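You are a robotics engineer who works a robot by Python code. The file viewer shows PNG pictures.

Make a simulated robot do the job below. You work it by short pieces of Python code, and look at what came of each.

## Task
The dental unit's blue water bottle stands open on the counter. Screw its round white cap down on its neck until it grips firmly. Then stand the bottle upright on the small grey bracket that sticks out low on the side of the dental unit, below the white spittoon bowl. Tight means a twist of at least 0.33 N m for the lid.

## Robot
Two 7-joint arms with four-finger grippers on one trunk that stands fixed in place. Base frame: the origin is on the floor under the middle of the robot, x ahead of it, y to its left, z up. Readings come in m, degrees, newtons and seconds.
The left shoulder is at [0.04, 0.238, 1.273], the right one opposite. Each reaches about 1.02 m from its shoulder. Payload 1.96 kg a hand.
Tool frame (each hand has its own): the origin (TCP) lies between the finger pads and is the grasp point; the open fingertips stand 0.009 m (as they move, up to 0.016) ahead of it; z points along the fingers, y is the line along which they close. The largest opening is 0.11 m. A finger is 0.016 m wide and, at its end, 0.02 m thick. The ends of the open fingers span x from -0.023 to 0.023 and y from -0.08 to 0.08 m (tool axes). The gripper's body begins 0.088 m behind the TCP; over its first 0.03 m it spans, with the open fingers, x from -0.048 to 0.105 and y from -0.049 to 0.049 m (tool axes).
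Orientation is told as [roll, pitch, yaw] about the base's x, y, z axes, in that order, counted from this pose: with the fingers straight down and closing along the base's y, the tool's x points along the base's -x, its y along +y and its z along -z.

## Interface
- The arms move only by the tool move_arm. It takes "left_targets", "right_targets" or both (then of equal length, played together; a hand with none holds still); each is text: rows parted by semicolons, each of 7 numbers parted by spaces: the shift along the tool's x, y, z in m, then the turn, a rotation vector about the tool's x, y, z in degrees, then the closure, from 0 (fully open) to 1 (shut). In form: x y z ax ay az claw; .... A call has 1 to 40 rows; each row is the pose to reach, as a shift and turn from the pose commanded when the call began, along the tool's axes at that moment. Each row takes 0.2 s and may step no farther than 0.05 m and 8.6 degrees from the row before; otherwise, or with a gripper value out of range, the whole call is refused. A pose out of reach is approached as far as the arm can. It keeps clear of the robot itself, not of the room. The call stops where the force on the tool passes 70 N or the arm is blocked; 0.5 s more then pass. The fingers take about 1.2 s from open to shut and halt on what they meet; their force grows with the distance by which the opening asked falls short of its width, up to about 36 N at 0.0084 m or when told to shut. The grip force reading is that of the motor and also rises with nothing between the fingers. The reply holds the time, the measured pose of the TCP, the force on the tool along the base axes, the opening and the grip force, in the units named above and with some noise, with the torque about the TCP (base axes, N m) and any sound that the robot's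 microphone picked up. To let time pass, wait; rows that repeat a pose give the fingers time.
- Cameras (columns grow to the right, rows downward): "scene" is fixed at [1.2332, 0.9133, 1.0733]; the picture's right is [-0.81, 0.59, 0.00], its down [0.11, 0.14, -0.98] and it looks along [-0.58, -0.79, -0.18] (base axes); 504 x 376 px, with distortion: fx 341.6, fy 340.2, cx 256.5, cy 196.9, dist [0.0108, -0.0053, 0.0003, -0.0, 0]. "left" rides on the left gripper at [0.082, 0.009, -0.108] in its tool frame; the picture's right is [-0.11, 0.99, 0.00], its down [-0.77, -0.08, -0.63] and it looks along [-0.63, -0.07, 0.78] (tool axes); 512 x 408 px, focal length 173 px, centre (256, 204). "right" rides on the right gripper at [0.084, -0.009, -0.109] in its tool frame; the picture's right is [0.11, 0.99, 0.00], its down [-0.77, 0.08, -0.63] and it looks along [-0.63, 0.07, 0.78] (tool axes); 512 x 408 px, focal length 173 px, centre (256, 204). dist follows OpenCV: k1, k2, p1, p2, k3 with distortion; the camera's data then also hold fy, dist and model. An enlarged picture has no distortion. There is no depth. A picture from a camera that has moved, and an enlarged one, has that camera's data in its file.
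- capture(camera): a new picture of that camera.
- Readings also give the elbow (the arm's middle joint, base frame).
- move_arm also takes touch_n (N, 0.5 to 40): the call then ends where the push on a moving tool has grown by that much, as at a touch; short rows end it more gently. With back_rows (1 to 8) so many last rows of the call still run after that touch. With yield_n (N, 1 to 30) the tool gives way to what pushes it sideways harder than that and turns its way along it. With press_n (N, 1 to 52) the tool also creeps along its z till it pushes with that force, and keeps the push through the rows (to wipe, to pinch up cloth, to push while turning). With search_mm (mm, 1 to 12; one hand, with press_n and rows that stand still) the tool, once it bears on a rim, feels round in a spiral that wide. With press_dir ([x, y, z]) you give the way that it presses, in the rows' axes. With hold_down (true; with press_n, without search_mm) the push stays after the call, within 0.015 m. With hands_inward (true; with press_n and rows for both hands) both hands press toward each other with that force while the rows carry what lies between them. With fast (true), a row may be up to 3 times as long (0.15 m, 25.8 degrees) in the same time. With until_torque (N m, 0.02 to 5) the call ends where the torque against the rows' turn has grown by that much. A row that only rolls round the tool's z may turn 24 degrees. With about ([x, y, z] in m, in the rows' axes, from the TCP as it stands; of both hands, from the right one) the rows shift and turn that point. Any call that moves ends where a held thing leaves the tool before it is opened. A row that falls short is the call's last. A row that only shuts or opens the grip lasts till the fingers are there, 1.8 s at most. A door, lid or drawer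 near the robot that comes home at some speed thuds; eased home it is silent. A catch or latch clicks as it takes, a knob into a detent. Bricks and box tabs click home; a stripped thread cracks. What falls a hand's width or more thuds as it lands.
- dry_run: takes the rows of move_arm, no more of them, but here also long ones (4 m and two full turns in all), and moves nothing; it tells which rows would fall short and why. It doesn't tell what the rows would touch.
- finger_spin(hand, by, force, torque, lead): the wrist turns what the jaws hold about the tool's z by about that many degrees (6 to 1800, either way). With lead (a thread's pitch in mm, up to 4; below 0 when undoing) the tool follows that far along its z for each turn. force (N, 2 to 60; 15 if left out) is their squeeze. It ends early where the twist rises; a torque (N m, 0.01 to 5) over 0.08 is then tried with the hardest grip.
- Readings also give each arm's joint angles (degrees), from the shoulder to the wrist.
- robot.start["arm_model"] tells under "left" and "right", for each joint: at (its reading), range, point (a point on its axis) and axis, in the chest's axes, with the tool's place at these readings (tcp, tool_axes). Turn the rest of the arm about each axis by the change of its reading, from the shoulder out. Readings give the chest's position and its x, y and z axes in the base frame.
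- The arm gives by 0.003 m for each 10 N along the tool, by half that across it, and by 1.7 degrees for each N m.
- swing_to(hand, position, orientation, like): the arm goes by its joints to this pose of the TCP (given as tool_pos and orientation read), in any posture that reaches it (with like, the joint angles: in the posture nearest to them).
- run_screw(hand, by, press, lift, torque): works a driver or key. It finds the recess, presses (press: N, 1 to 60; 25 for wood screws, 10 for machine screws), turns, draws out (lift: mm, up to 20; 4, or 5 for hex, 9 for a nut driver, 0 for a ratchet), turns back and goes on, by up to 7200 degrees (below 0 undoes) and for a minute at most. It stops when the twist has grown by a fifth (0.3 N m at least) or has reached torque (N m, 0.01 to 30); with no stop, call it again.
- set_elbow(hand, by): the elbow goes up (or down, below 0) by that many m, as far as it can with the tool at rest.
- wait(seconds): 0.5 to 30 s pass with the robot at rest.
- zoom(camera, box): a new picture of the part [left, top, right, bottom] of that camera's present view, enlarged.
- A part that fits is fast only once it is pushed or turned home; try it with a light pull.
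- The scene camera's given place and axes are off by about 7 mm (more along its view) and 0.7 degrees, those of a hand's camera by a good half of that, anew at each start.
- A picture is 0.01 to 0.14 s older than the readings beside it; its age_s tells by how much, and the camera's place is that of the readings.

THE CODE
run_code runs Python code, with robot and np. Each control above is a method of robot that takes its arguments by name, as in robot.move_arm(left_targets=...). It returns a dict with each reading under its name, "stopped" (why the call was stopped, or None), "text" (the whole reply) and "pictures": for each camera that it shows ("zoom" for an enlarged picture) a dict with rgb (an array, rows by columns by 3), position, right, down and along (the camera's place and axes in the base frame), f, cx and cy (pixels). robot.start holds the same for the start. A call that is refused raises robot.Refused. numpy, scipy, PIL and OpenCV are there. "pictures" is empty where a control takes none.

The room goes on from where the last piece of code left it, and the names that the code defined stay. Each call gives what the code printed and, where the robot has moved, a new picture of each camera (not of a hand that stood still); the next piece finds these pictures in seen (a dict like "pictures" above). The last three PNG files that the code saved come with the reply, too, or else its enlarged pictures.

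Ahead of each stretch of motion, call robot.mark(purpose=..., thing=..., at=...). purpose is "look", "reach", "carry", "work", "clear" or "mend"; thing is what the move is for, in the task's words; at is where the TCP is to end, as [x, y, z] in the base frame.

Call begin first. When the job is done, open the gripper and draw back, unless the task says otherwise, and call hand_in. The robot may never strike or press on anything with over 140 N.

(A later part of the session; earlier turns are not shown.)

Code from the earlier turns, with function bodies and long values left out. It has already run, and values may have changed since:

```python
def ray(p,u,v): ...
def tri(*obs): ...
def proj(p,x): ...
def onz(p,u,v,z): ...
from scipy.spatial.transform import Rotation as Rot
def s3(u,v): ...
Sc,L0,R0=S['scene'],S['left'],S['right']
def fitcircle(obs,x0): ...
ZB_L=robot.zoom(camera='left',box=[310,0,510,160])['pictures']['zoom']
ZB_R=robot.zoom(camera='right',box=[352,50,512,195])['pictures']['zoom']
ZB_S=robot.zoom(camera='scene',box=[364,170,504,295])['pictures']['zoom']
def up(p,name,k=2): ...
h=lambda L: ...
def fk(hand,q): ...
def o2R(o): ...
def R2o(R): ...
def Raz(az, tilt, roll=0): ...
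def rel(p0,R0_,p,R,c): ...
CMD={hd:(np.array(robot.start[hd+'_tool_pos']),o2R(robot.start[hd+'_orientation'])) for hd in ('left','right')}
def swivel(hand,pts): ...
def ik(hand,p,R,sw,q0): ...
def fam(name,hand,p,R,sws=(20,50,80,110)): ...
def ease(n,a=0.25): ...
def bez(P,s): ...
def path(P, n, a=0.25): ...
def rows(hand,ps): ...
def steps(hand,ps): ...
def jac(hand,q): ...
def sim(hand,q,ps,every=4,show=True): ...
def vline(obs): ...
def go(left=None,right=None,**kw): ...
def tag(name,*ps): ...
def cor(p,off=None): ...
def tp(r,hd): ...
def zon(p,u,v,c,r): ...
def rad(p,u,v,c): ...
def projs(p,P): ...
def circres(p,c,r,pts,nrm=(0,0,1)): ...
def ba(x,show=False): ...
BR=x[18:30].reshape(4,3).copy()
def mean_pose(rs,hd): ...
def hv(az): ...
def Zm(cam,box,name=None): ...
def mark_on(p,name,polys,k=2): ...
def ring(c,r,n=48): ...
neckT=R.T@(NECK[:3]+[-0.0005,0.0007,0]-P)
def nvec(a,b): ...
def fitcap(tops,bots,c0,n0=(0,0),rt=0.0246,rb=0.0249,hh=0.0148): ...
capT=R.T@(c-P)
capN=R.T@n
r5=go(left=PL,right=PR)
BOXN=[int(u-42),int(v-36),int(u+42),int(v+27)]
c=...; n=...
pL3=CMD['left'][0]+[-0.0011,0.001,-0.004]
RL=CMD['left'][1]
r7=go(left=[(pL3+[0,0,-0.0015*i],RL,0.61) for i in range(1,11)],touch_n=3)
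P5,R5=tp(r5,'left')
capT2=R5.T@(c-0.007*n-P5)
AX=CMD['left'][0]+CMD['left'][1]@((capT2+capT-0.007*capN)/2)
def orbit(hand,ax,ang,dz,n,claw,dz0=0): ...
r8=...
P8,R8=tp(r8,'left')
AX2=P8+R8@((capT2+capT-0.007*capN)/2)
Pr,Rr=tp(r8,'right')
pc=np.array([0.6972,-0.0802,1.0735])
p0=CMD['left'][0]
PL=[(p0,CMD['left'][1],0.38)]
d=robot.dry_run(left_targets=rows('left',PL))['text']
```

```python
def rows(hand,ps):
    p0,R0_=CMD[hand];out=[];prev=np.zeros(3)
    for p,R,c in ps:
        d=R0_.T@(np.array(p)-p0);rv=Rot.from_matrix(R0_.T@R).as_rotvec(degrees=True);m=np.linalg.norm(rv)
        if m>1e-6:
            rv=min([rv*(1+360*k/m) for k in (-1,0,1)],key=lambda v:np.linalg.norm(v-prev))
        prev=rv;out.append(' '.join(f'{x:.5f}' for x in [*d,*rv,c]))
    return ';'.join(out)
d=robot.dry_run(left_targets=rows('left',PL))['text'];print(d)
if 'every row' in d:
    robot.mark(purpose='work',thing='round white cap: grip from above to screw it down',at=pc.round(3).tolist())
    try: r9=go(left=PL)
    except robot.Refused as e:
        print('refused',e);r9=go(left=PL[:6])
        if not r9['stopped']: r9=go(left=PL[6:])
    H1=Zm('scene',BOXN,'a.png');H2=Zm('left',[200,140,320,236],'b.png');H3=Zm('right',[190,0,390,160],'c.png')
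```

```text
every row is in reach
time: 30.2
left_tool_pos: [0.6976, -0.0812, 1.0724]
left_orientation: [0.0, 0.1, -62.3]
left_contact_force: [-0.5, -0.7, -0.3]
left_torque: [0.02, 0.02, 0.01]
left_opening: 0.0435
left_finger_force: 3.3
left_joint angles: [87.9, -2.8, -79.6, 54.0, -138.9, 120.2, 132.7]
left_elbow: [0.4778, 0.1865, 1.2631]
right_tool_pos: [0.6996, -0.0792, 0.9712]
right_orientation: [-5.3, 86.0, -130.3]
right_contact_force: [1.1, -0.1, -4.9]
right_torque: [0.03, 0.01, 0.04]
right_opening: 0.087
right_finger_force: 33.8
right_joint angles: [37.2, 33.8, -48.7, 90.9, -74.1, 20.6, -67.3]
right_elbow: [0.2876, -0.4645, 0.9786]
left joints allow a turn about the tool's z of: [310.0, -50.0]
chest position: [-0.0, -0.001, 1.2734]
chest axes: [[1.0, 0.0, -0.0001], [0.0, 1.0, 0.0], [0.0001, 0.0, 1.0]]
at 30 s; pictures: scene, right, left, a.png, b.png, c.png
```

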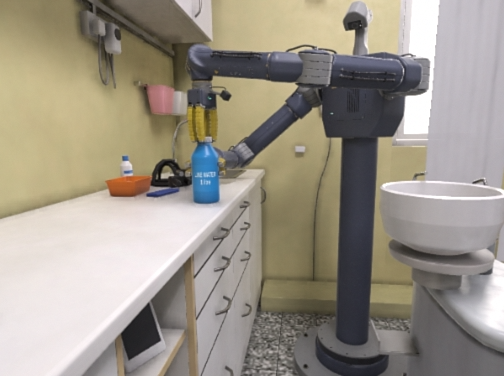

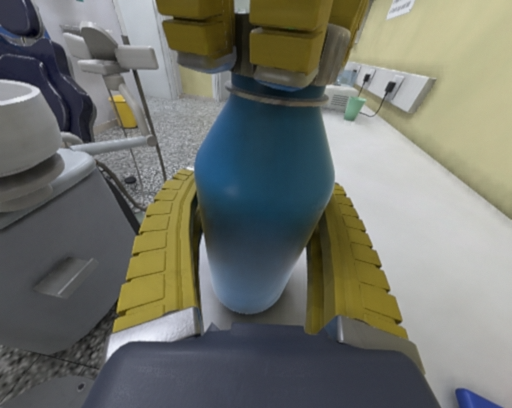

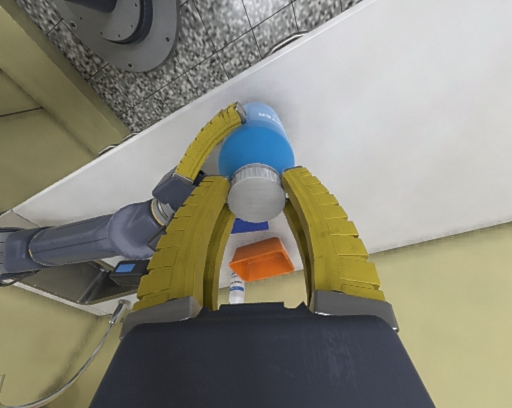

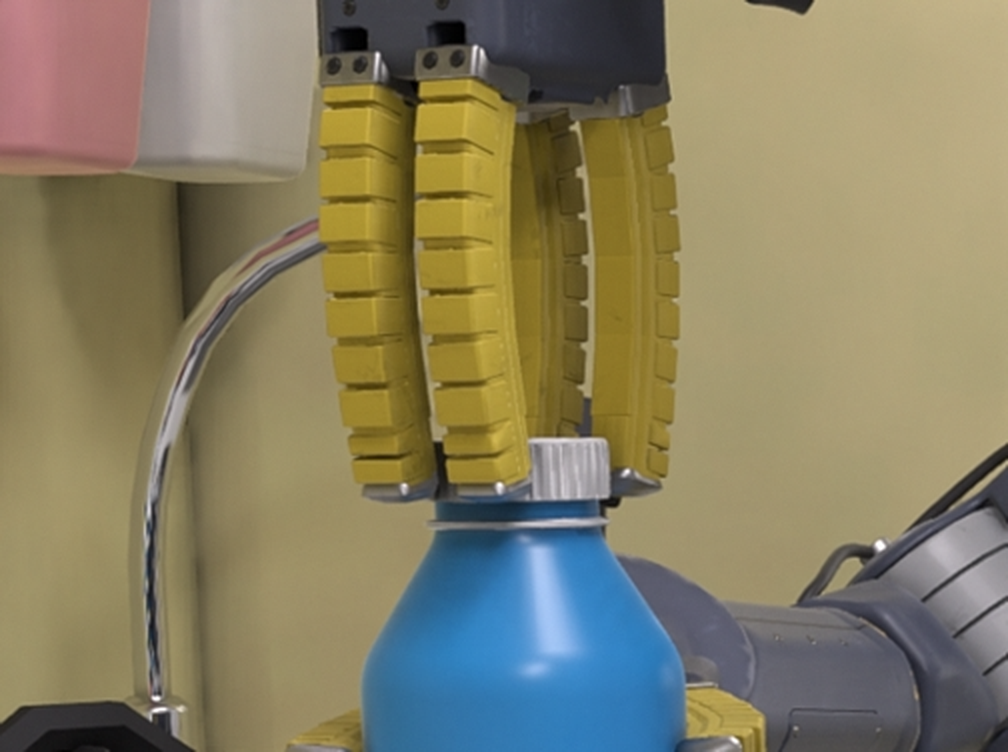

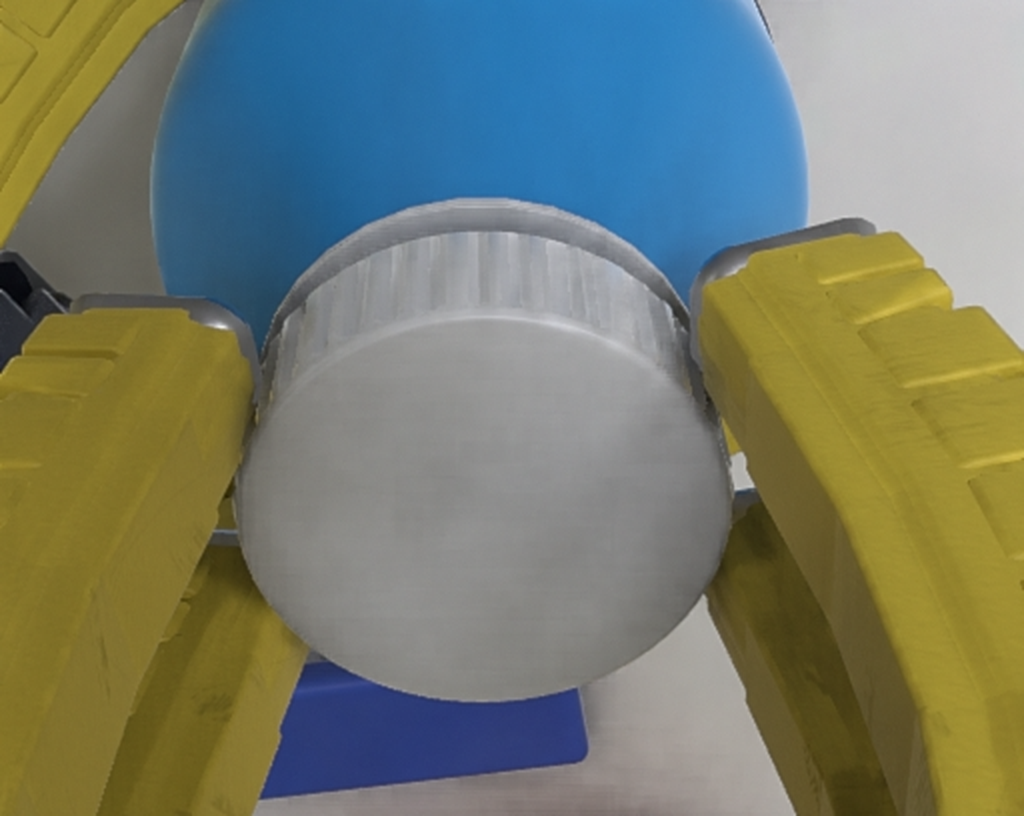

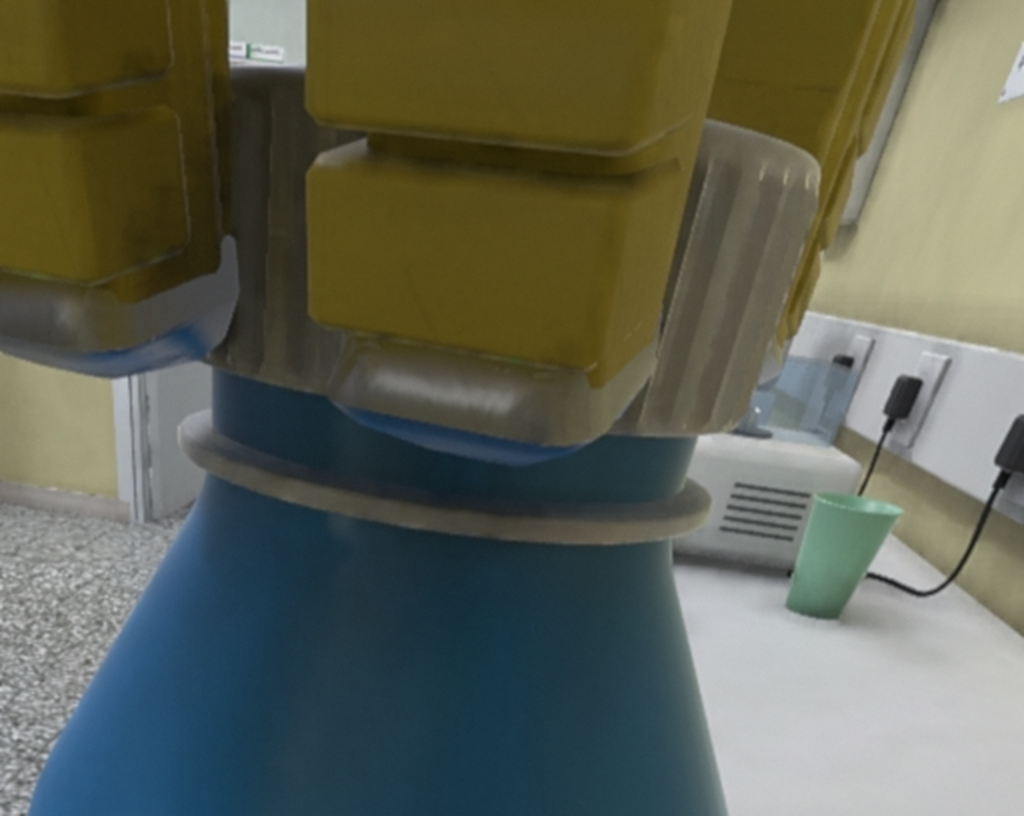

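```python
def spin(ang,step,claw,lead=0.0032,pre=0,**kw):
    p0,R0_=CMD['left'];n=int(np.ceil(ang/step));a=np.arange(1,n+1)*ang/n
    ps=[(p0,R0_,claw)]*pre+[(p0+R0_[:,2]*lead*t/360,R0_@Rot.from_euler('z',t,degrees=True).as_matrix(),claw) for t in a]
    return go(left=ps,**kw)
robot.mark(purpose='work',thing='round white cap: screw it down until tight',at=[0.697,-0.08,1.071])
r=go(left=[(*CMD['left'],0.66)])
if r['left_finger_force']>9:
    r10=spin(288,12,0.66,until_torque=0.15)
I1=Zm('scene',BOXN,'a.png');I3=Zm('right',[190,0,390,160],'c.png')
```

```text
time: 31.2
left_tool_pos: [0.6974, -0.0815, 1.0728]
left_orientation: [0.1, 0.1, -62.2]
left_contact_force: [-2.0, 0.6, 0.2]
left_mean force: [-1.2, -0.28, 0.33]
left_torque: [-0.02, -0.02, 0.05]
left_opening: 0.0411
left_finger_force: 13.6
left_joint angles: [87.9, -2.8, -79.6, 54.0, -138.9, 120.2, 132.9]
left_elbow: [0.4778, 0.1865, 1.2631]
right_tool_pos: [0.6997, -0.0792, 0.9712]
right_orientation: [-6.2, 86.1, -131.2]
right_contact_force: [1.2, 0.5, -4.4]
right_mean force: [0.97, 0.54, -4.53]
right_torque: [0.04, 0.08, -0.09]
right_opening: 0.087
right_finger_force: 33.7
right_joint angles: [37.2, 33.8, -48.7, 90.9, -74.2, 20.4, -67.1]
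right_elbow: [0.286, -0.4627, 0.9861]
left joints allow a turn about the tool's z of: [310.0, -50.0]
chest position: [-0.0001, -0.001, 1.2734]
chest axes: [[1.0, 0.0, -0.0001], [0.0, 1.0, 0.0], [0.0001, 0.0, 1.0]]
time: 34.6
left_tool_pos: [0.6978, -0.0797, 1.0722]
left_orientation: [0.1, -0.2, 136.1]
left_contact_force: [-0.5, 1.0, 1.4]
left_torque: [0.01, 0.01, -0.32]
left_opening: 0.0408
left_finger_force: 11.8
left_joint angles: [95.8, -2.6, -97.8, 53.8, -113.6, 105.4, -21.4]
left_elbow: [0.4798, 0.1862, 1.3133]
right_tool_pos: [0.6999, -0.0796, 0.9722]
right_orientation: [-5.1, 86.2, -129.9]
right_contact_force: [0.6, -0.7, -6.1]
right_torque: [0.11, 0.06, 0.36]
right_opening: 0.087
right_finger_force: 33.1
right_joint angles: [37.2, 33.7, -48.5, 90.8, -74.1, 20.8, -67.6]
right_elbow: [0.286, -0.4632, 0.9842]
left joints allow a turn about the tool's z of: [150.0, -210.0]
chest position: [-0.0001, -0.001, 1.2734]
chest axes: [[1.0, 0.0, -0.0001], [0.0, 1.0, 0.0], [0.0001, 0.0, 1.0]]
stopped in row 15 (left hand): the torque grew by the amount asked; the commanded pose is now the measured one
at 35 s; pictures: scene, left, a.png, c.png
```

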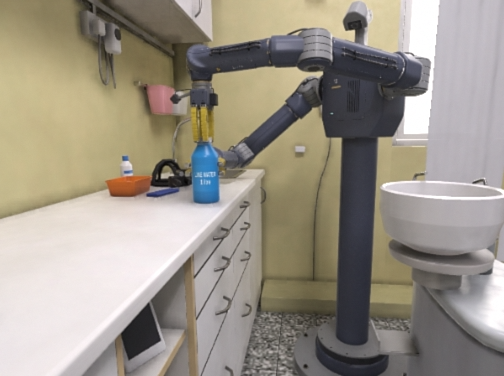

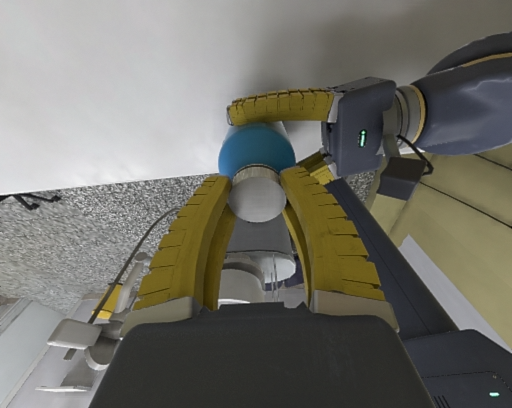

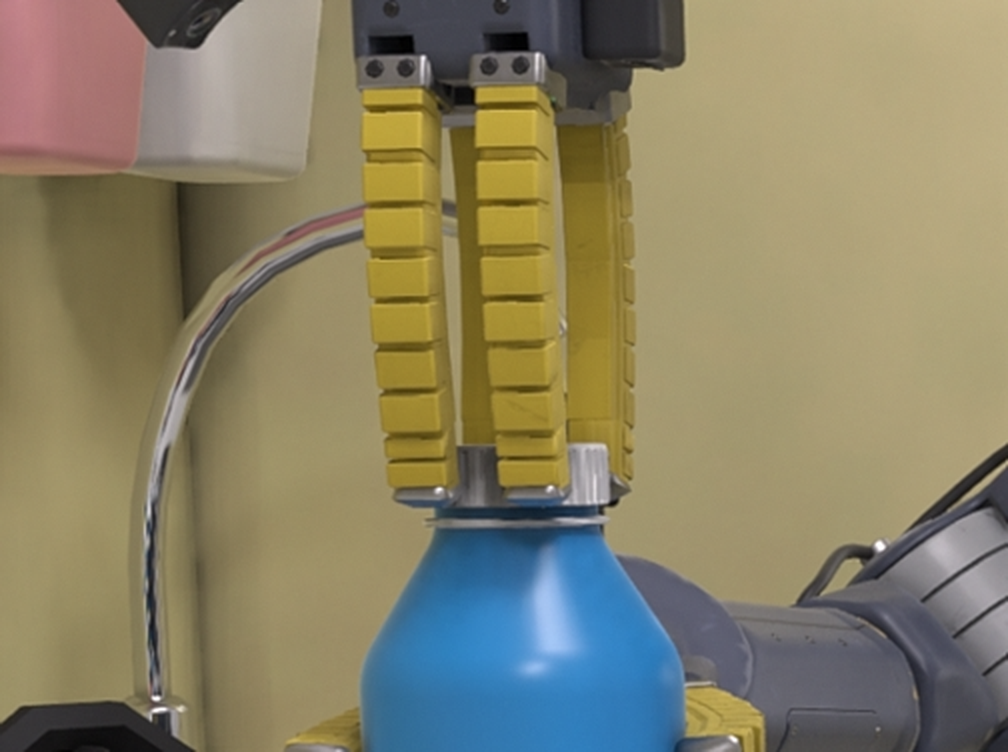

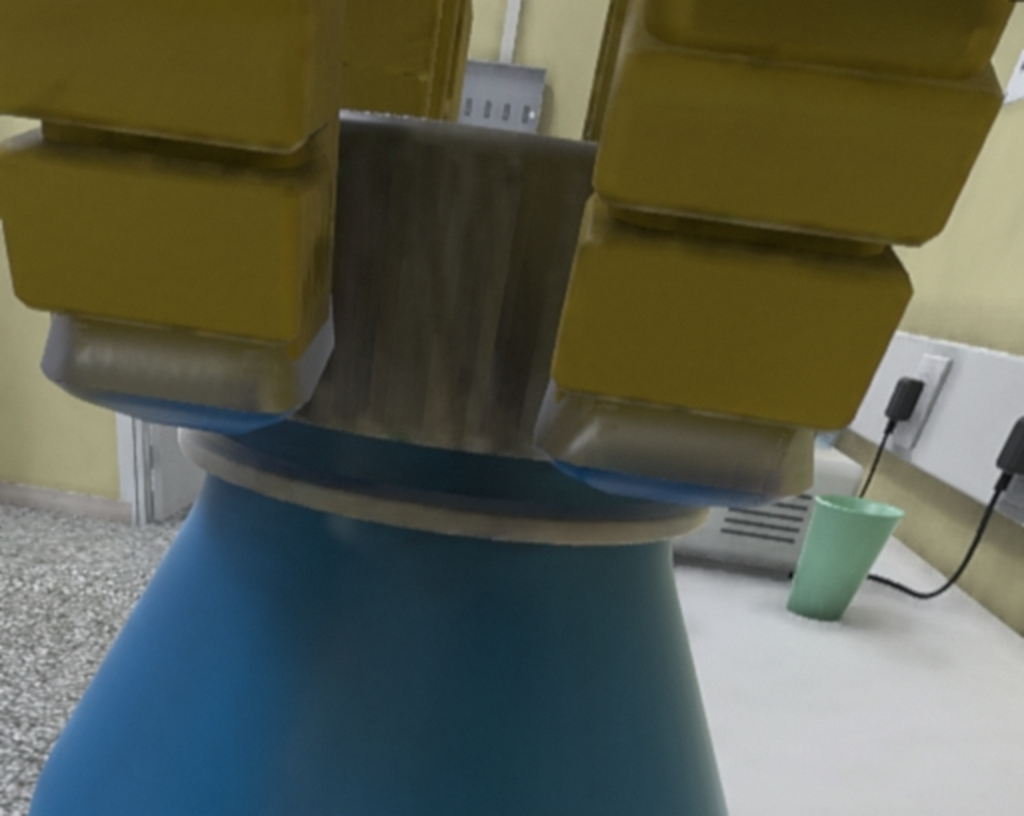

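```python
def brief(r): print('t',r['time'],'yaw',r['left_orientation'][2],'Tl',r['left_torque'],'Tr',r['right_torque'],'Fl',r['left_contact_force'],'grip',r['left_opening'],r['left_finger_force'],r['stopped'])
p0,R0_=CMD['left']
r11=go(left=[(p0,R0_@Rot.from_euler('z',t,degrees=True).as_matrix(),cl) for t,cl in ((1,0.70),(1.7,0.75),(2.4,0.75),(3.1,0.75),(3.8,0.75))])
brief(r11)
```

```text
time: 35.8
left_tool_pos: [0.6983, -0.0798, 1.0724]
left_orientation: [0.6, -0.3, 133.7]
left_contact_force: [-1.6, -0.2, 0.2]
left_torque: [-0.07, 0.03, 0.35]
left_opening: 0.0388
left_finger_force: 34.8
left_joint angles: [95.8, -2.8, -98.0, 53.2, -113.1, 105.4, -24.2]
left_elbow: [0.4786, 0.1859, 1.3162]
right_tool_pos: [0.7017, -0.0781, 0.971]
right_orientation: [-2.4, 86.2, -127.8]
right_contact_force: [1.5, 0.7, -5.1]
right_torque: [-0.03, 0.0, -0.36]
right_opening: 0.0876
right_finger_force: 33.2
right_joint angles: [37.3, 33.9, -49.2, 91.1, -74.7, 19.3, -66.2]
right_elbow: [0.288, -0.4637, 0.9829]
left joints allow a turn about the tool's z of: [150.0, -210.0]
chest position: [-0.0, -0.001, 1.2734]
chest axes: [[1.0, 0.0, -0.0002], [0.0, 1.0, 0.0], [0.0002, 0.0, 1.0]]
t 35.8 yaw 133.7 Tl [-0.07, 0.03, 0.35] Tr [-0.03, 0.0, -0.36] Fl [-1.6, -0.2, 0.2] grip 0.0388 34.8 None
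at 36 s; pictures: scene
```

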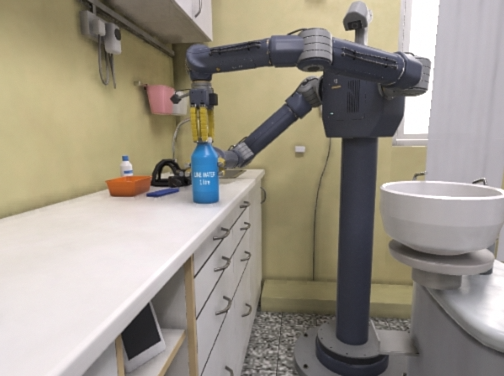

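```python
J0=Zm('scene',[164,140,248,203],'b.png')
r12=spin(20,1.0,0.75,until_torque=0.17);brief(r12)
J1=Zm('scene',[164,140,248,203],'a.png');J3=Zm('right',[190,0,390,160],'c.png')
```

```text
time: 39.1
left_tool_pos: [0.6982, -0.0801, 1.0724]
left_orientation: [0.3, 0.0, 126.6]
left_contact_force: [1.1, -0.4, 0.0]
left_torque: [0.02, 0.02, 0.22]
left_opening: 0.0383
left_finger_force: 34.1
left_joint angles: [96.1, -2.8, -98.6, 53.5, -112.3, 104.7, -30.9]
left_elbow: [0.4809, 0.1838, 1.3137]
right_tool_pos: [0.702, -0.0784, 0.9711]
right_orientation: [0.3, 86.2, -125.2]
right_contact_force: [-0.6, 0.7, -3.7]
right_torque: [-0.04, -0.05, -0.19]
right_opening: 0.0876
right_finger_force: 33.0
right_joint angles: [37.1, 33.7, -48.6, 90.8, -74.3, 19.9, -67.3]
right_elbow: [0.2894, -0.4604, 0.981]
left joints allow a turn about the tool's z of: [140.0, -220.0]
chest position: [-0.0001, -0.001, 1.2734]
chest axes: [[1.0, 0.0, -0.0001], [0.0, 1.0, 0.0], [0.0001, 0.0, 1.0]]
stopped in row 9 (left hand): the torque grew by the amount asked; the commanded pose is now the measured one
t 39.1 yaw 126.6 Tl [0.02, 0.02, 0.22] Tr [-0.04, -0.05, -0.19] Fl [1.1, -0.4, 0.0] grip 0.0383 34.1 stopped in row 9 (left hand): the torque grew by the amount asked; the commanded pose is now the measured one
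at 39 s; pictures: scene, left, b.png, a.png, c.png
```

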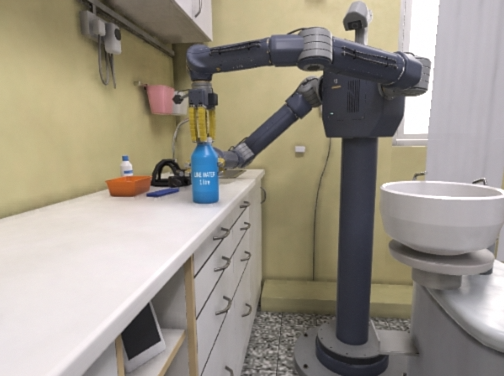

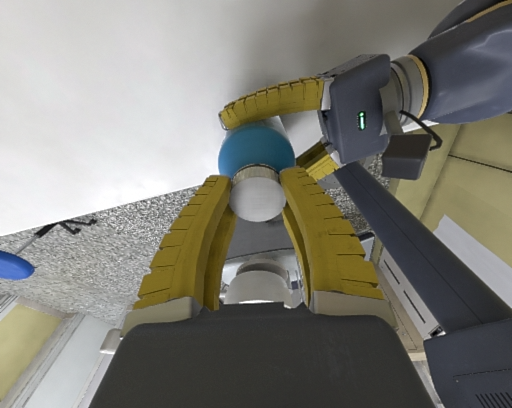

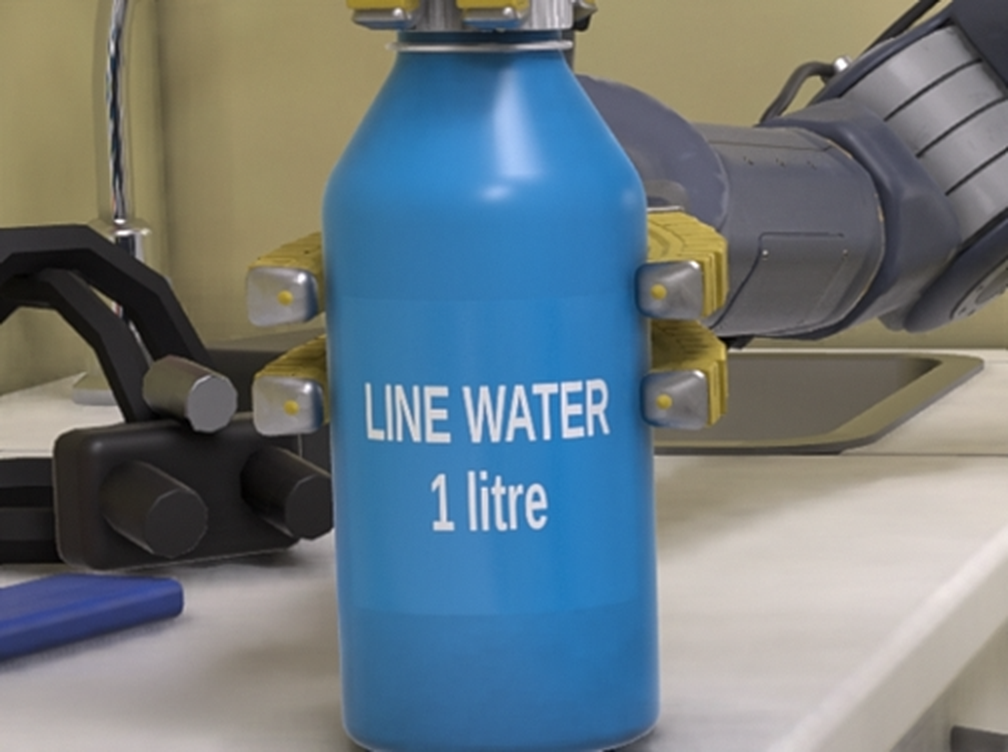

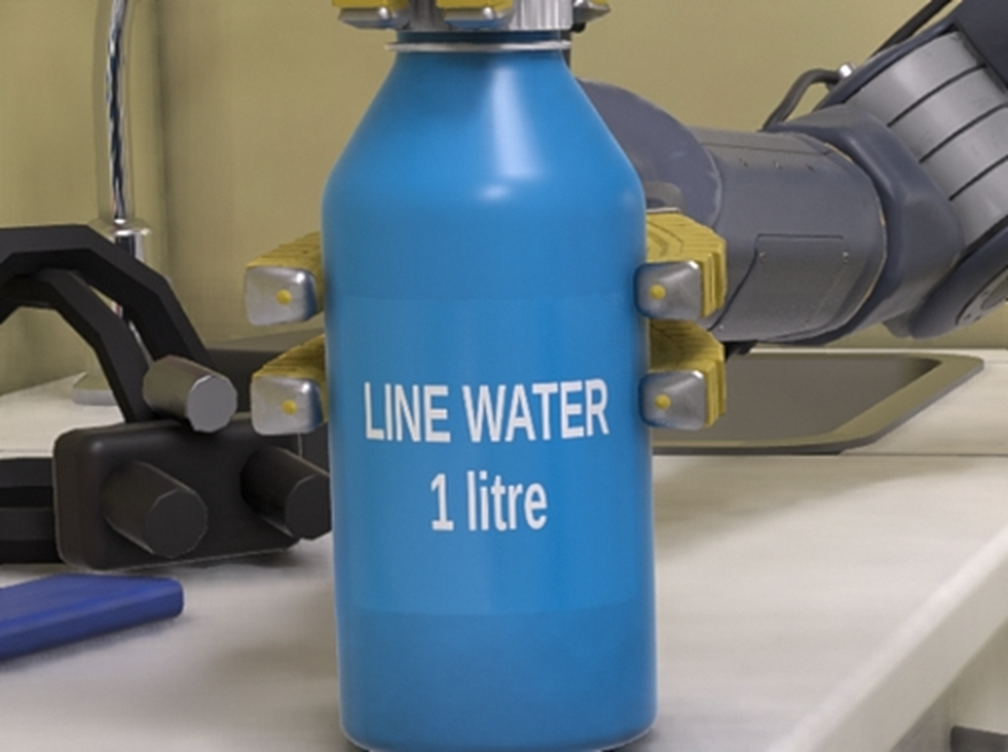

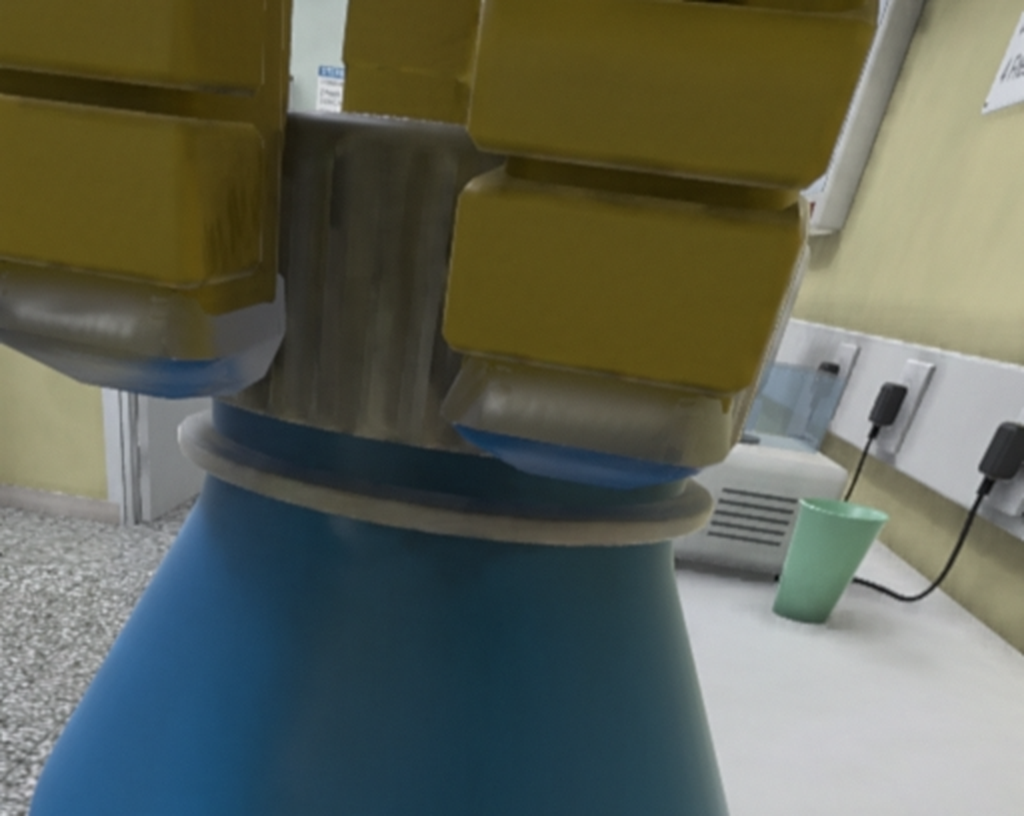

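```python
r13=spin(2.0,1.0,0.75);brief(r13)
BRC=BR.mean(0);print('bracket',BR.round(4),BRC)
wall=BR[0]-BR[1];wall[2]=0;wall/=np.linalg.norm(wall);nout=np.array([wall[1],-wall[0],0]);print(wall,np.degrees(np.arctan2(wall[1],wall[0])),(BR-BR[1])@nout,(BR-BR[1])@wall)
```

```text
time: 39.8
left_tool_pos: [0.6982, -0.0799, 1.0724]
left_orientation: [0.6, -0.2, 125.1]
left_contact_force: [1.9, -1.4, 1.1]
left_torque: [-0.05, 0.04, 0.55]
left_opening: 0.0383
left_finger_force: 35.1
left_joint angles: [96.2, -2.8, -98.8, 53.4, -112.1, 104.7, -32.5]
left_elbow: [0.4809, 0.1838, 1.3137]
right_tool_pos: [0.7021, -0.0782, 0.9711]
right_orientation: [0.7, 86.2, -125.3]
right_contact_force: [-0.7, 1.6, -3.3]
right_torque: [-0.03, -0.02, -0.54]
right_opening: 0.0881
right_finger_force: 32.8
right_joint angles: [37.3, 33.9, -49.3, 91.2, -74.9, 18.6, -65.8]
right_elbow: [0.2863, -0.463, 0.9814]
left joints allow a turn about the tool's z of: [140.0, -220.0]
chest position: [-0.0001, -0.001, 1.2734]
chest axes: [[1.0, 0.0, -0.0001], [0.0, 1.0, 0.0], [0.0001, 0.0, 1.0]]
t 39.8 yaw 125.1 Tl [-0.05, 0.04, 0.55] Tr [-0.03, -0.02, -0.54] Fl [1.9, -1.4, 1.1] grip 0.0383 35.1 None
bracket [[0.3067 0.4629 0.4409]
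 [0.2265 0.3801 0.4406]
 [0.3903 0.3844 0.4727]
 [0.3087 0.2988 0.4734]] [0.30805825 0.38154447 0.45688827]
[0.69562221 0.71840778 0.        ] 45.92317987769748 [-0.          0.          0.11469249  0.11563585] [ 0.1153219   0.          0.11706819 -0.0011597 ]
at 40 s; pictures: scene
```

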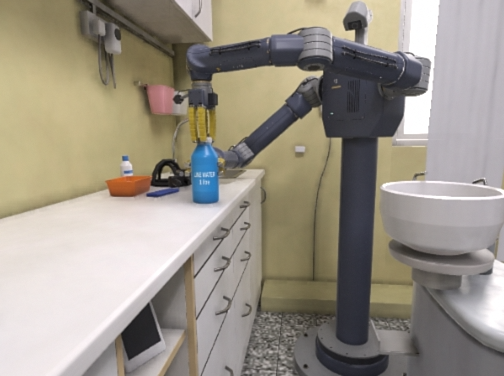

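```python
K1=Zm('right',[0,150,140,330],'a.png');K2=Zm('right',[20,245,110,310],'b.png')
print('bowl',fitcircle([(cor(ZB_L),h([(127,510),(160,665),(240,738),(350,759),(520,715),(700,587),(850,405),(940,205),(958,70),(235,205),(160,355)])),(cor(ZB_R),h([(667,645),(700,720),(820,752),(1000,712),(715,500),(830,360),(1000,222)])),(cor(ZB_S),h([(182,105),(952,148),(700,179),(400,160)]))],[0.36,0.5,0.94,0.137]))
print('plate',fitcircle([(cor(ZB_L),h([(65,380),(100,250),(180,125),(300,25)])),(cor(ZB_R),h([(480,450),(520,315),(660,160),(800,75),(965,42)])),(cor(ZB_S),h([(232,450),(868,530),(650,588),(400,550)]))],[0.335,0.5,0.77,0.12]))
print('pipe',vline([(cor(ZB_S),385/2,58/2),(cor(ZB_L),35/2,80/2),(cor(ZB_L),140/2,3/2),(cor(ZB_R),568/2,15/2),(cor(ZB_R),800/2,5/2)]))
for q in [(410,0),(730,420),(950,715)]: print('edge R',onz(cor(R0),*s3(*q),0.86))
for q in [(0,160),(480,474),(940,785)]: print('edge L',onz(cor(L0),*s3(*q),0.855))
print('handle',onz(cor(L0),*s3(300,300),0.77),onz(cor(R0),*s3(630,235),0.77))
def seg(a,b,n=15): return np.linspace(a,b,n)
mark_on(K2,'b.png',[BR])
```

```text
bowl (array([0.3487, 0.5022, 0.9364, 0.1407]), np.float64(1.0786238394975423))
plate (array([0.3281, 0.5004, 0.7698, 0.124 ]), np.float64(5.108108345558356))
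pipe (array([0.2164, 0.3611]), array([ 0.0002, -0.0011,  0.0006, -0.0009,  0.0014]))
edge R [ 0.2882 -0.3913  0.86  ]
edge R [ 0.5158 -0.1493  0.86  ]
edge R [0.886 0.236 0.86 ]
edge L [ 0.2792 -0.3814  0.855 ]
edge L [ 0.5362 -0.1138  0.855 ]
edge L [1.1298 0.4777 0.855 ]
handle [ 0.3853 -0.2766  0.77  ] [ 0.3945 -0.2667  0.77  ]
at 40 s; pictures: a.png, b.png
```

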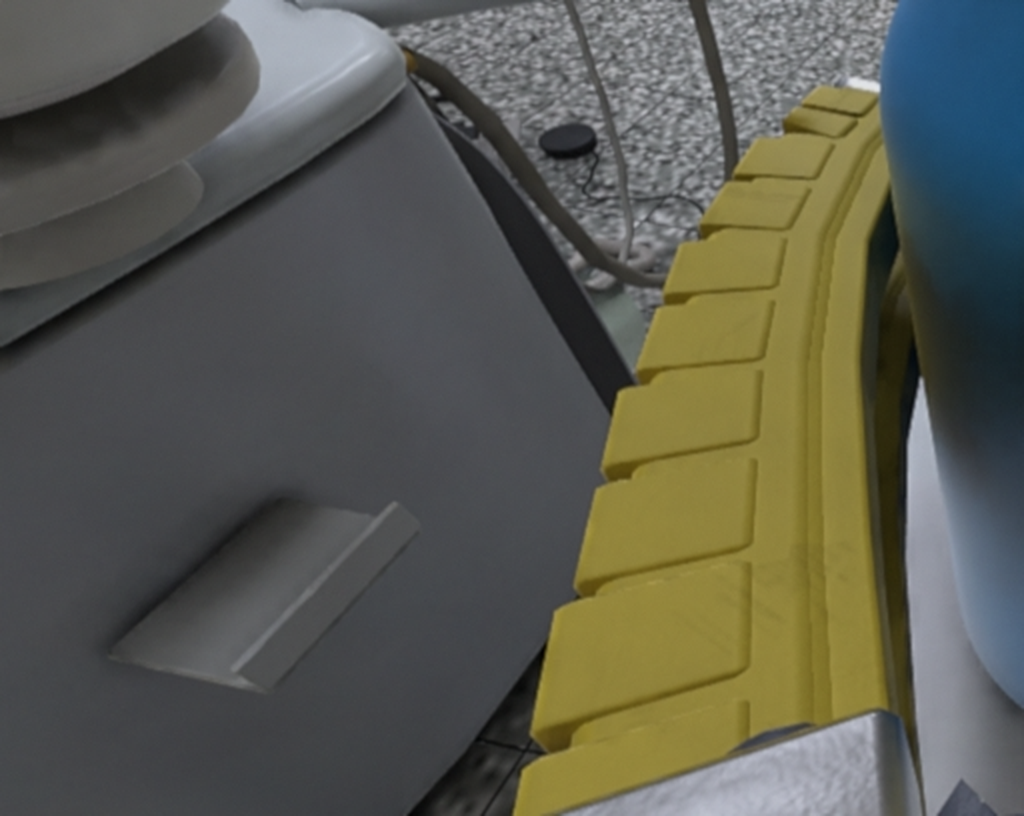

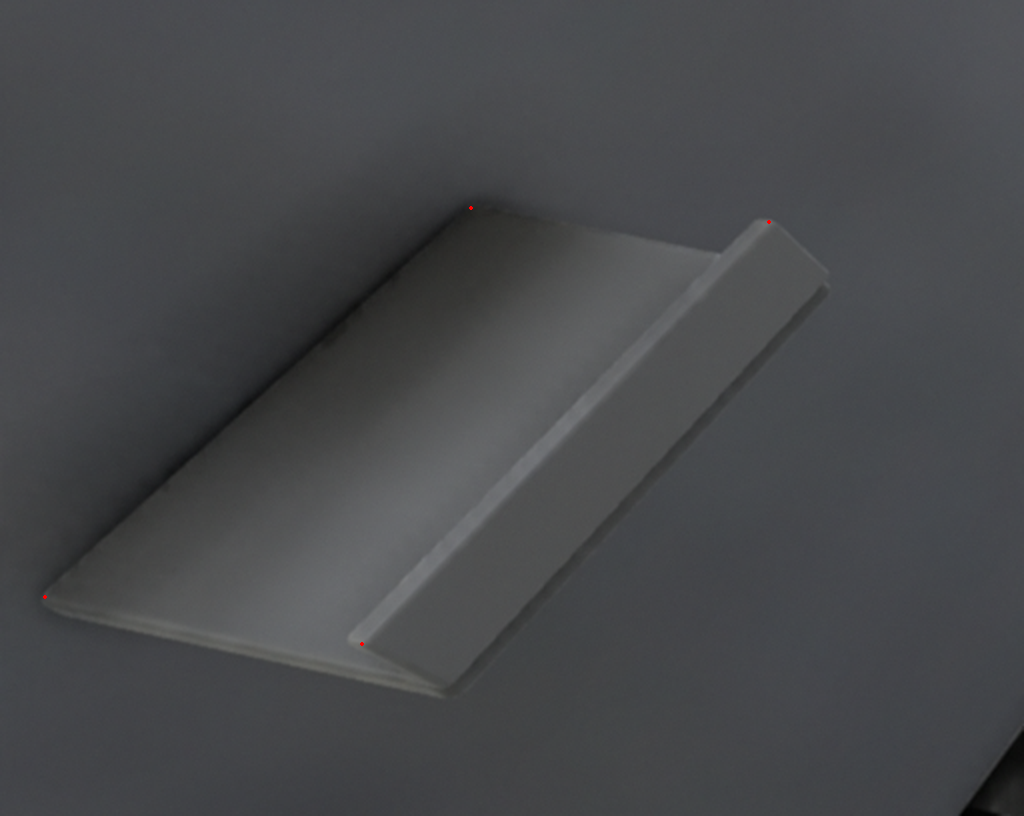

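```python
def cyl(P,c,r,z0,z1):
    a=np.hypot(P[:,0]-c[0],P[:,1]-c[1])-r;b=np.maximum(z0-P[:,2],P[:,2]-z1)
    return np.hypot(np.maximum(a,0),np.maximum(b,0))+np.minimum(np.maximum(a,b),0)
def half(P,p,n,z1,sg=1):
    a=(P[:,:2]-p)@n;b=(P[:,2]-z1)*sg
    return np.hypot(np.maximum(a,0),np.maximum(b,0))+np.minimum(np.maximum(a,b),0)
BOT=np.array([0.6980,-0.0812])
OBS={'bowl':lambda P:cyl(P,(0.3487,0.5022),0.141,0.79,0.94),'plate':lambda P:cyl(P,(0.328,0.50),0.125,0.74,0.79),
 'pipe':lambda P:np.minimum(cyl(P,(0.2164,0.361),0.006,0.66,0.975),cyl(P,(0.25,0.40),0.03,0.96,0.975)),
 'unit':lambda P:half(P,BR[1,:2],nout[:2],0.71),'counter':lambda P:np.minimum(half(P,np.array([0.536,-0.112]),-nout[:2],0.86),half(P,np.array([0.515,-0.092]),-nout[:2],0.8)),
 'column':lambda P:cyl(P,(0,0),0.075,0,1.1),'loupes':lambda P:cyl(P,(0.63,-0.50),0.12,0.86,0.97),'cupboard':lambda P:half(P,np.array([0.55,-0.48]),-nout[:2],1.42,-1),
 'bottle':lambda P:np.minimum(cyl(P,BOT,0.044,0.86,1.02),cyl(P,BOT,0.028,0.86,1.073))}
def body(hand,q,held=False):
    p,R,pts=fk(hand,q);L=[]
    L+=[('upper',x,0.055) for x in seg(pts[2],pts[3],6)]+[('elbow',pts[3],0.075)]+[('fore',x,0.058) for x in seg(pts[4],pts[5],7)]+[('wrist',p+R@[0,0,z],0.052) for z in (-0.18,-0.15,-0.125)]
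    L+=[('cam',p+R@[0.09,0,-0.115],0.03)]+[('fing',p+R@[xx,sy*yy,zz],0.012) for xx in(-.015,.015) for sy in(-1,1) for yy,zz in((0.068,0),(0.058,-0.025),(0.048,-0.05),(0.038,-0.08))]
    if held:L+=[('held',p+[0,0,z],0.046) for z in(-0.075,-0.03,0.02,0.055)]
    return L
def clear(hand,Q,held=False,skip=()):
    best={}
    for i,q in enumerate(Q):
        L=body(hand,q,held);P=np.array([l[1] for l in L]);rr=np.array([l[2] for l in L])
        for k,f in OBS.items():
            if k in skip:continue
            d=f(P)-rr;j=d.argmin()
            if k not in best or d[j]<best[k][0]:best[k]=(round(float(d[j]),3),L[j][0],i)
    return {k:v for k,v in best.items() if v[0]<0.12}
PLACE=np.r_[(BR[1]+wall*0.058+nout*0.057)[:2],0.4407]
print(PLACE)
def carry(az0,tilt,azf,hh=0.115,n=32):
    g=np.r_[BOT,0.86+hh]+0.003*hv(az0);e=PLACE+[0,0,hh+0.055]+0.003*hv(azf)
    return g,path([[*g,az0,tilt,-180,0.38],[*(g+[0,0,0.08]),az0,tilt,-180,0.38],[0.58,0.06,1.06,az0+10,tilt,-180,0.38],[0.52,0.18,0.80,45,tilt,-180,0.38],[0.47,0.22,0.56,65,tilt,-180,0.38],[*(e+0.10*nout),azf-15,tilt,-180,0.38],[*e,azf,tilt,-180,0.38]],n,0.2)
for tilt in (78,85):
  for az0,sw in ((-15,30),(-15,15),(0,20)):
    g,ps=carry(az0,tilt,106)
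    q,e=ik('left',g,Raz(az0,tilt,-180),sw,[30,5,-40,99,10,-55,-130]);print('== tilt',tilt,'az',az0,'sw',sw,q.round(),round(e,3))
    Q=sim('left',q,ps,8);print(clear('left',Q,True,('bottle',)),steps('left',ps[:1]) if 0 else '')
```

```text
[0.30777391 0.3820876  0.4407    ]
== tilt 78 az -15 sw 30 [  33.    4.  -50.   97.   -7.  -64. -114.] 0.0
7 [  25    5  -46  112   -8  -79 -113] tcp [ 0.649 -0.016  1.004] wrist [0.43 0.   1.05] elbow [0.25 0.25 0.88] sw 24
15 [  1   0 -37 100 -47 -91 -77] tcp [0.525 0.149 0.81 ] wrist [0.35 0.02 0.86] elbow [0.07 0.22 0.83] sw 1
23 [   1  -12   -6   63  -56 -108  -31] tcp [0.401 0.291 0.623] wrist [0.37 0.07 0.67] elbow [0.08 0.14 0.84] sw -23
31 [   0  -12   11   65  -50 -115  -24] tcp [0.307 0.385 0.611] wrist [0.37 0.17 0.66] elbow [0.08 0.15 0.84] sw -26
{'bowl': (0.048, 'elbow', 4), 'plate': (0.028, 'held', 29), 'pipe': (0.028, 'fing', 31), 'unit': (0.006, 'fing', 31), 'counter': (-0.004, 'held', 0), 'column': (0.012, 'elbow', 23)} 
== tilt 78 az -15 sw 15 [  26.   -3.  -39.   97.   -9.  -58. -130.] 0.0
7 [  18   -4  -35  112  -11  -71 -129] tcp [ 0.649 -0.016  1.004] wrist [0.43 0.   1.05] elbow [0.2  0.19 0.86] sw 9
15 [ -5  -9 -25 100 -61 -74 -86] tcp [0.525 0.149 0.81 ] wrist [0.35 0.02 0.86] elbow [0.03 0.16 0.84] sw -15
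23 [  1 -18   5  63 -71 -98 -35] tcp [0.401 0.291 0.623] wrist [0.37 0.07 0.67] elbow [0.08 0.1  0.85] sw -36
31 [   2  -17   22   65  -64 -105  -28] tcp [0.307 0.385 0.611] wrist [0.37 0.17 0.66] elbow [0.09 0.12 0.85] sw -38
{'bowl': (0.065, 'cam', 31), 'plate': (0.028, 'held', 29), 'pipe': (0.028, 'fing', 31), 'unit': (0.006, 'fing', 31), 'counter': (-0.004, 'held', 0), 'column': (-0.03, 'elbow', 20)} 
== tilt 78 az 0 sw 20 [  30.   -5.  -47.   92.  -20.  -76. -105.] 0.0
7 [  23   -4  -44  106  -20  -87 -107] tcp [ 0.649 -0.016  1.004] wrist [ 0.43 -0.05  1.05] elbow [0.24 0.18 0.88] sw 14
15 [  2  -2 -35  97 -48 -95 -73] tcp [0.525 0.149 0.81 ] wrist [0.36 0.   0.86] elbow [0.08 0.2  0.83] sw -2
23 [   1  -12   -7   63  -55 -109  -30] tcp [0.401 0.291 0.623] wrist [0.37 0.07 0.67] elbow [0.08 0.14 0.84] sw -23
31 [   0  -12   11   65  -49 -116  -23] tcp [0.307 0.385 0.611] wrist [0.37 0.17 0.66] elbow [0.08 0.15 0.84] sw -25
{'bowl': (0.065, 'cam', 31), 'plate': (0.028, 'held', 29), 'pipe': (0.028, 'fing', 31), 'unit': (0.006, 'fing', 31), 'counter': (-0.004, 'held', 0), 'column': (0.014, 'elbow', 22)} 
== tilt 85 az -15 sw 30 [  31.    4.  -51.   95.  -20.  -56. -108.] 0.0
7 [  24    6  -47  110  -19  -70 -110] tcp [ 0.649 -0.016  1.004] wrist [0.42 0.01 1.02] elbow [0.24 0.26 0.88] sw 24
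15 [  0   0 -36  95 -58 -87 -72] tcp [0.525 0.149 0.81 ] wrist [0.34 0.01 0.83] elbow [0.06 0.21 0.83] sw -1
23 [   3  -14   -2   54  -64 -110  -23] tcp [0.401 0.291 0.623] wrist [0.37 0.07 0.64] elbow [0.1  0.13 0.85] sw -27
31 [   4  -13   15   56  -57 -118  -17] tcp [0.307 0.385 0.611] wrist [0.37 0.17 0.63] elbow [0.1  0.15 0.84] sw -30
{'bowl': (0.045, 'elbow', 5), 'plate': (0.028, 'held', 29), 'pipe': (0.022, 'elbow', 8), 'unit': (0.007, 'fing', 31), 'counter': (-0.004, 'held', 0), 'column': (0.008, 'elbow', 21)} 
== tilt 85 az -15 sw 15 [  24.   -3.  -40.   95.  -20.  -48. -125.] 0.0
7 [  17   -2  -36  110  -22  -60 -126] tcp [ 0.649 -0.016  1.004] wrist [0.42 0.01 1.02] elbow [0.19 0.2  0.86] sw 9
15 [ -6 -10 -23  95 -74 -70 -78] tcp [0.525 0.149 0.81 ] wrist [0.34 0.01 0.83] elbow [0.03 0.15 0.84] sw -18
23 [   4  -19    9   54  -79 -102  -26] tcp [0.401 0.291 0.623] wrist [0.37 0.07 0.64] elbow [0.1  0.1  0.86] sw -40
31 [   5  -17   26   56  -71 -109  -20] tcp [0.307 0.385 0.611] wrist [0.37 0.17 0.63] elbow [0.11 0.12 0.85] sw -41
{'bowl': (0.078, 'held', 29), 'plate': (0.028, 'held', 29), 'pipe': (0.028, 'fing', 31), 'unit': (0.007, 'fing', 31), 'counter': (-0.004, 'held', 0), 'column': (-0.032, 'elbow', 19)} 
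== tilt 85 az 0 sw 20 [  28.   -5.  -48.   90.  -31.  -69. -100.] 0.0
7 [  22   -3  -45  104  -31  -79 -105] tcp [ 0.649 -0.016  1.004] wrist [ 0.42 -0.05  1.02] elbow [0.22 0.19 0.87] sw 15
15 [  1  -3 -35  93 -58 -92 -69] tcp [0.525 0.149 0.81 ] wrist [ 0.36 -0.    0.83] elbow [0.07 0.19 0.83] sw -3
23 [   4  -13   -3   54  -62 -112  -23] tcp [0.401 0.291 0.623] wrist [0.37 0.07 0.64] elbow [0.1  0.13 0.85] sw -26
31 [   3  -12   14   56  -55 -119  -16] tcp [0.307 0.385 0.611] wrist [0.37 0.17 0.63] elbow [0.1  0.15 0.84] sw -29
{'bowl': (0.078, 'held', 29), 'plate': (0.028, 'held', 29), 'pipe': (0.028, 'fing', 31), 'unit': (0.007, 'fing', 31), 'counter': (-0.004, 'held', 0), 'column': (0.011, 'elbow', 21)}
at 40 s; pictures: none, as the robot has not moved
```

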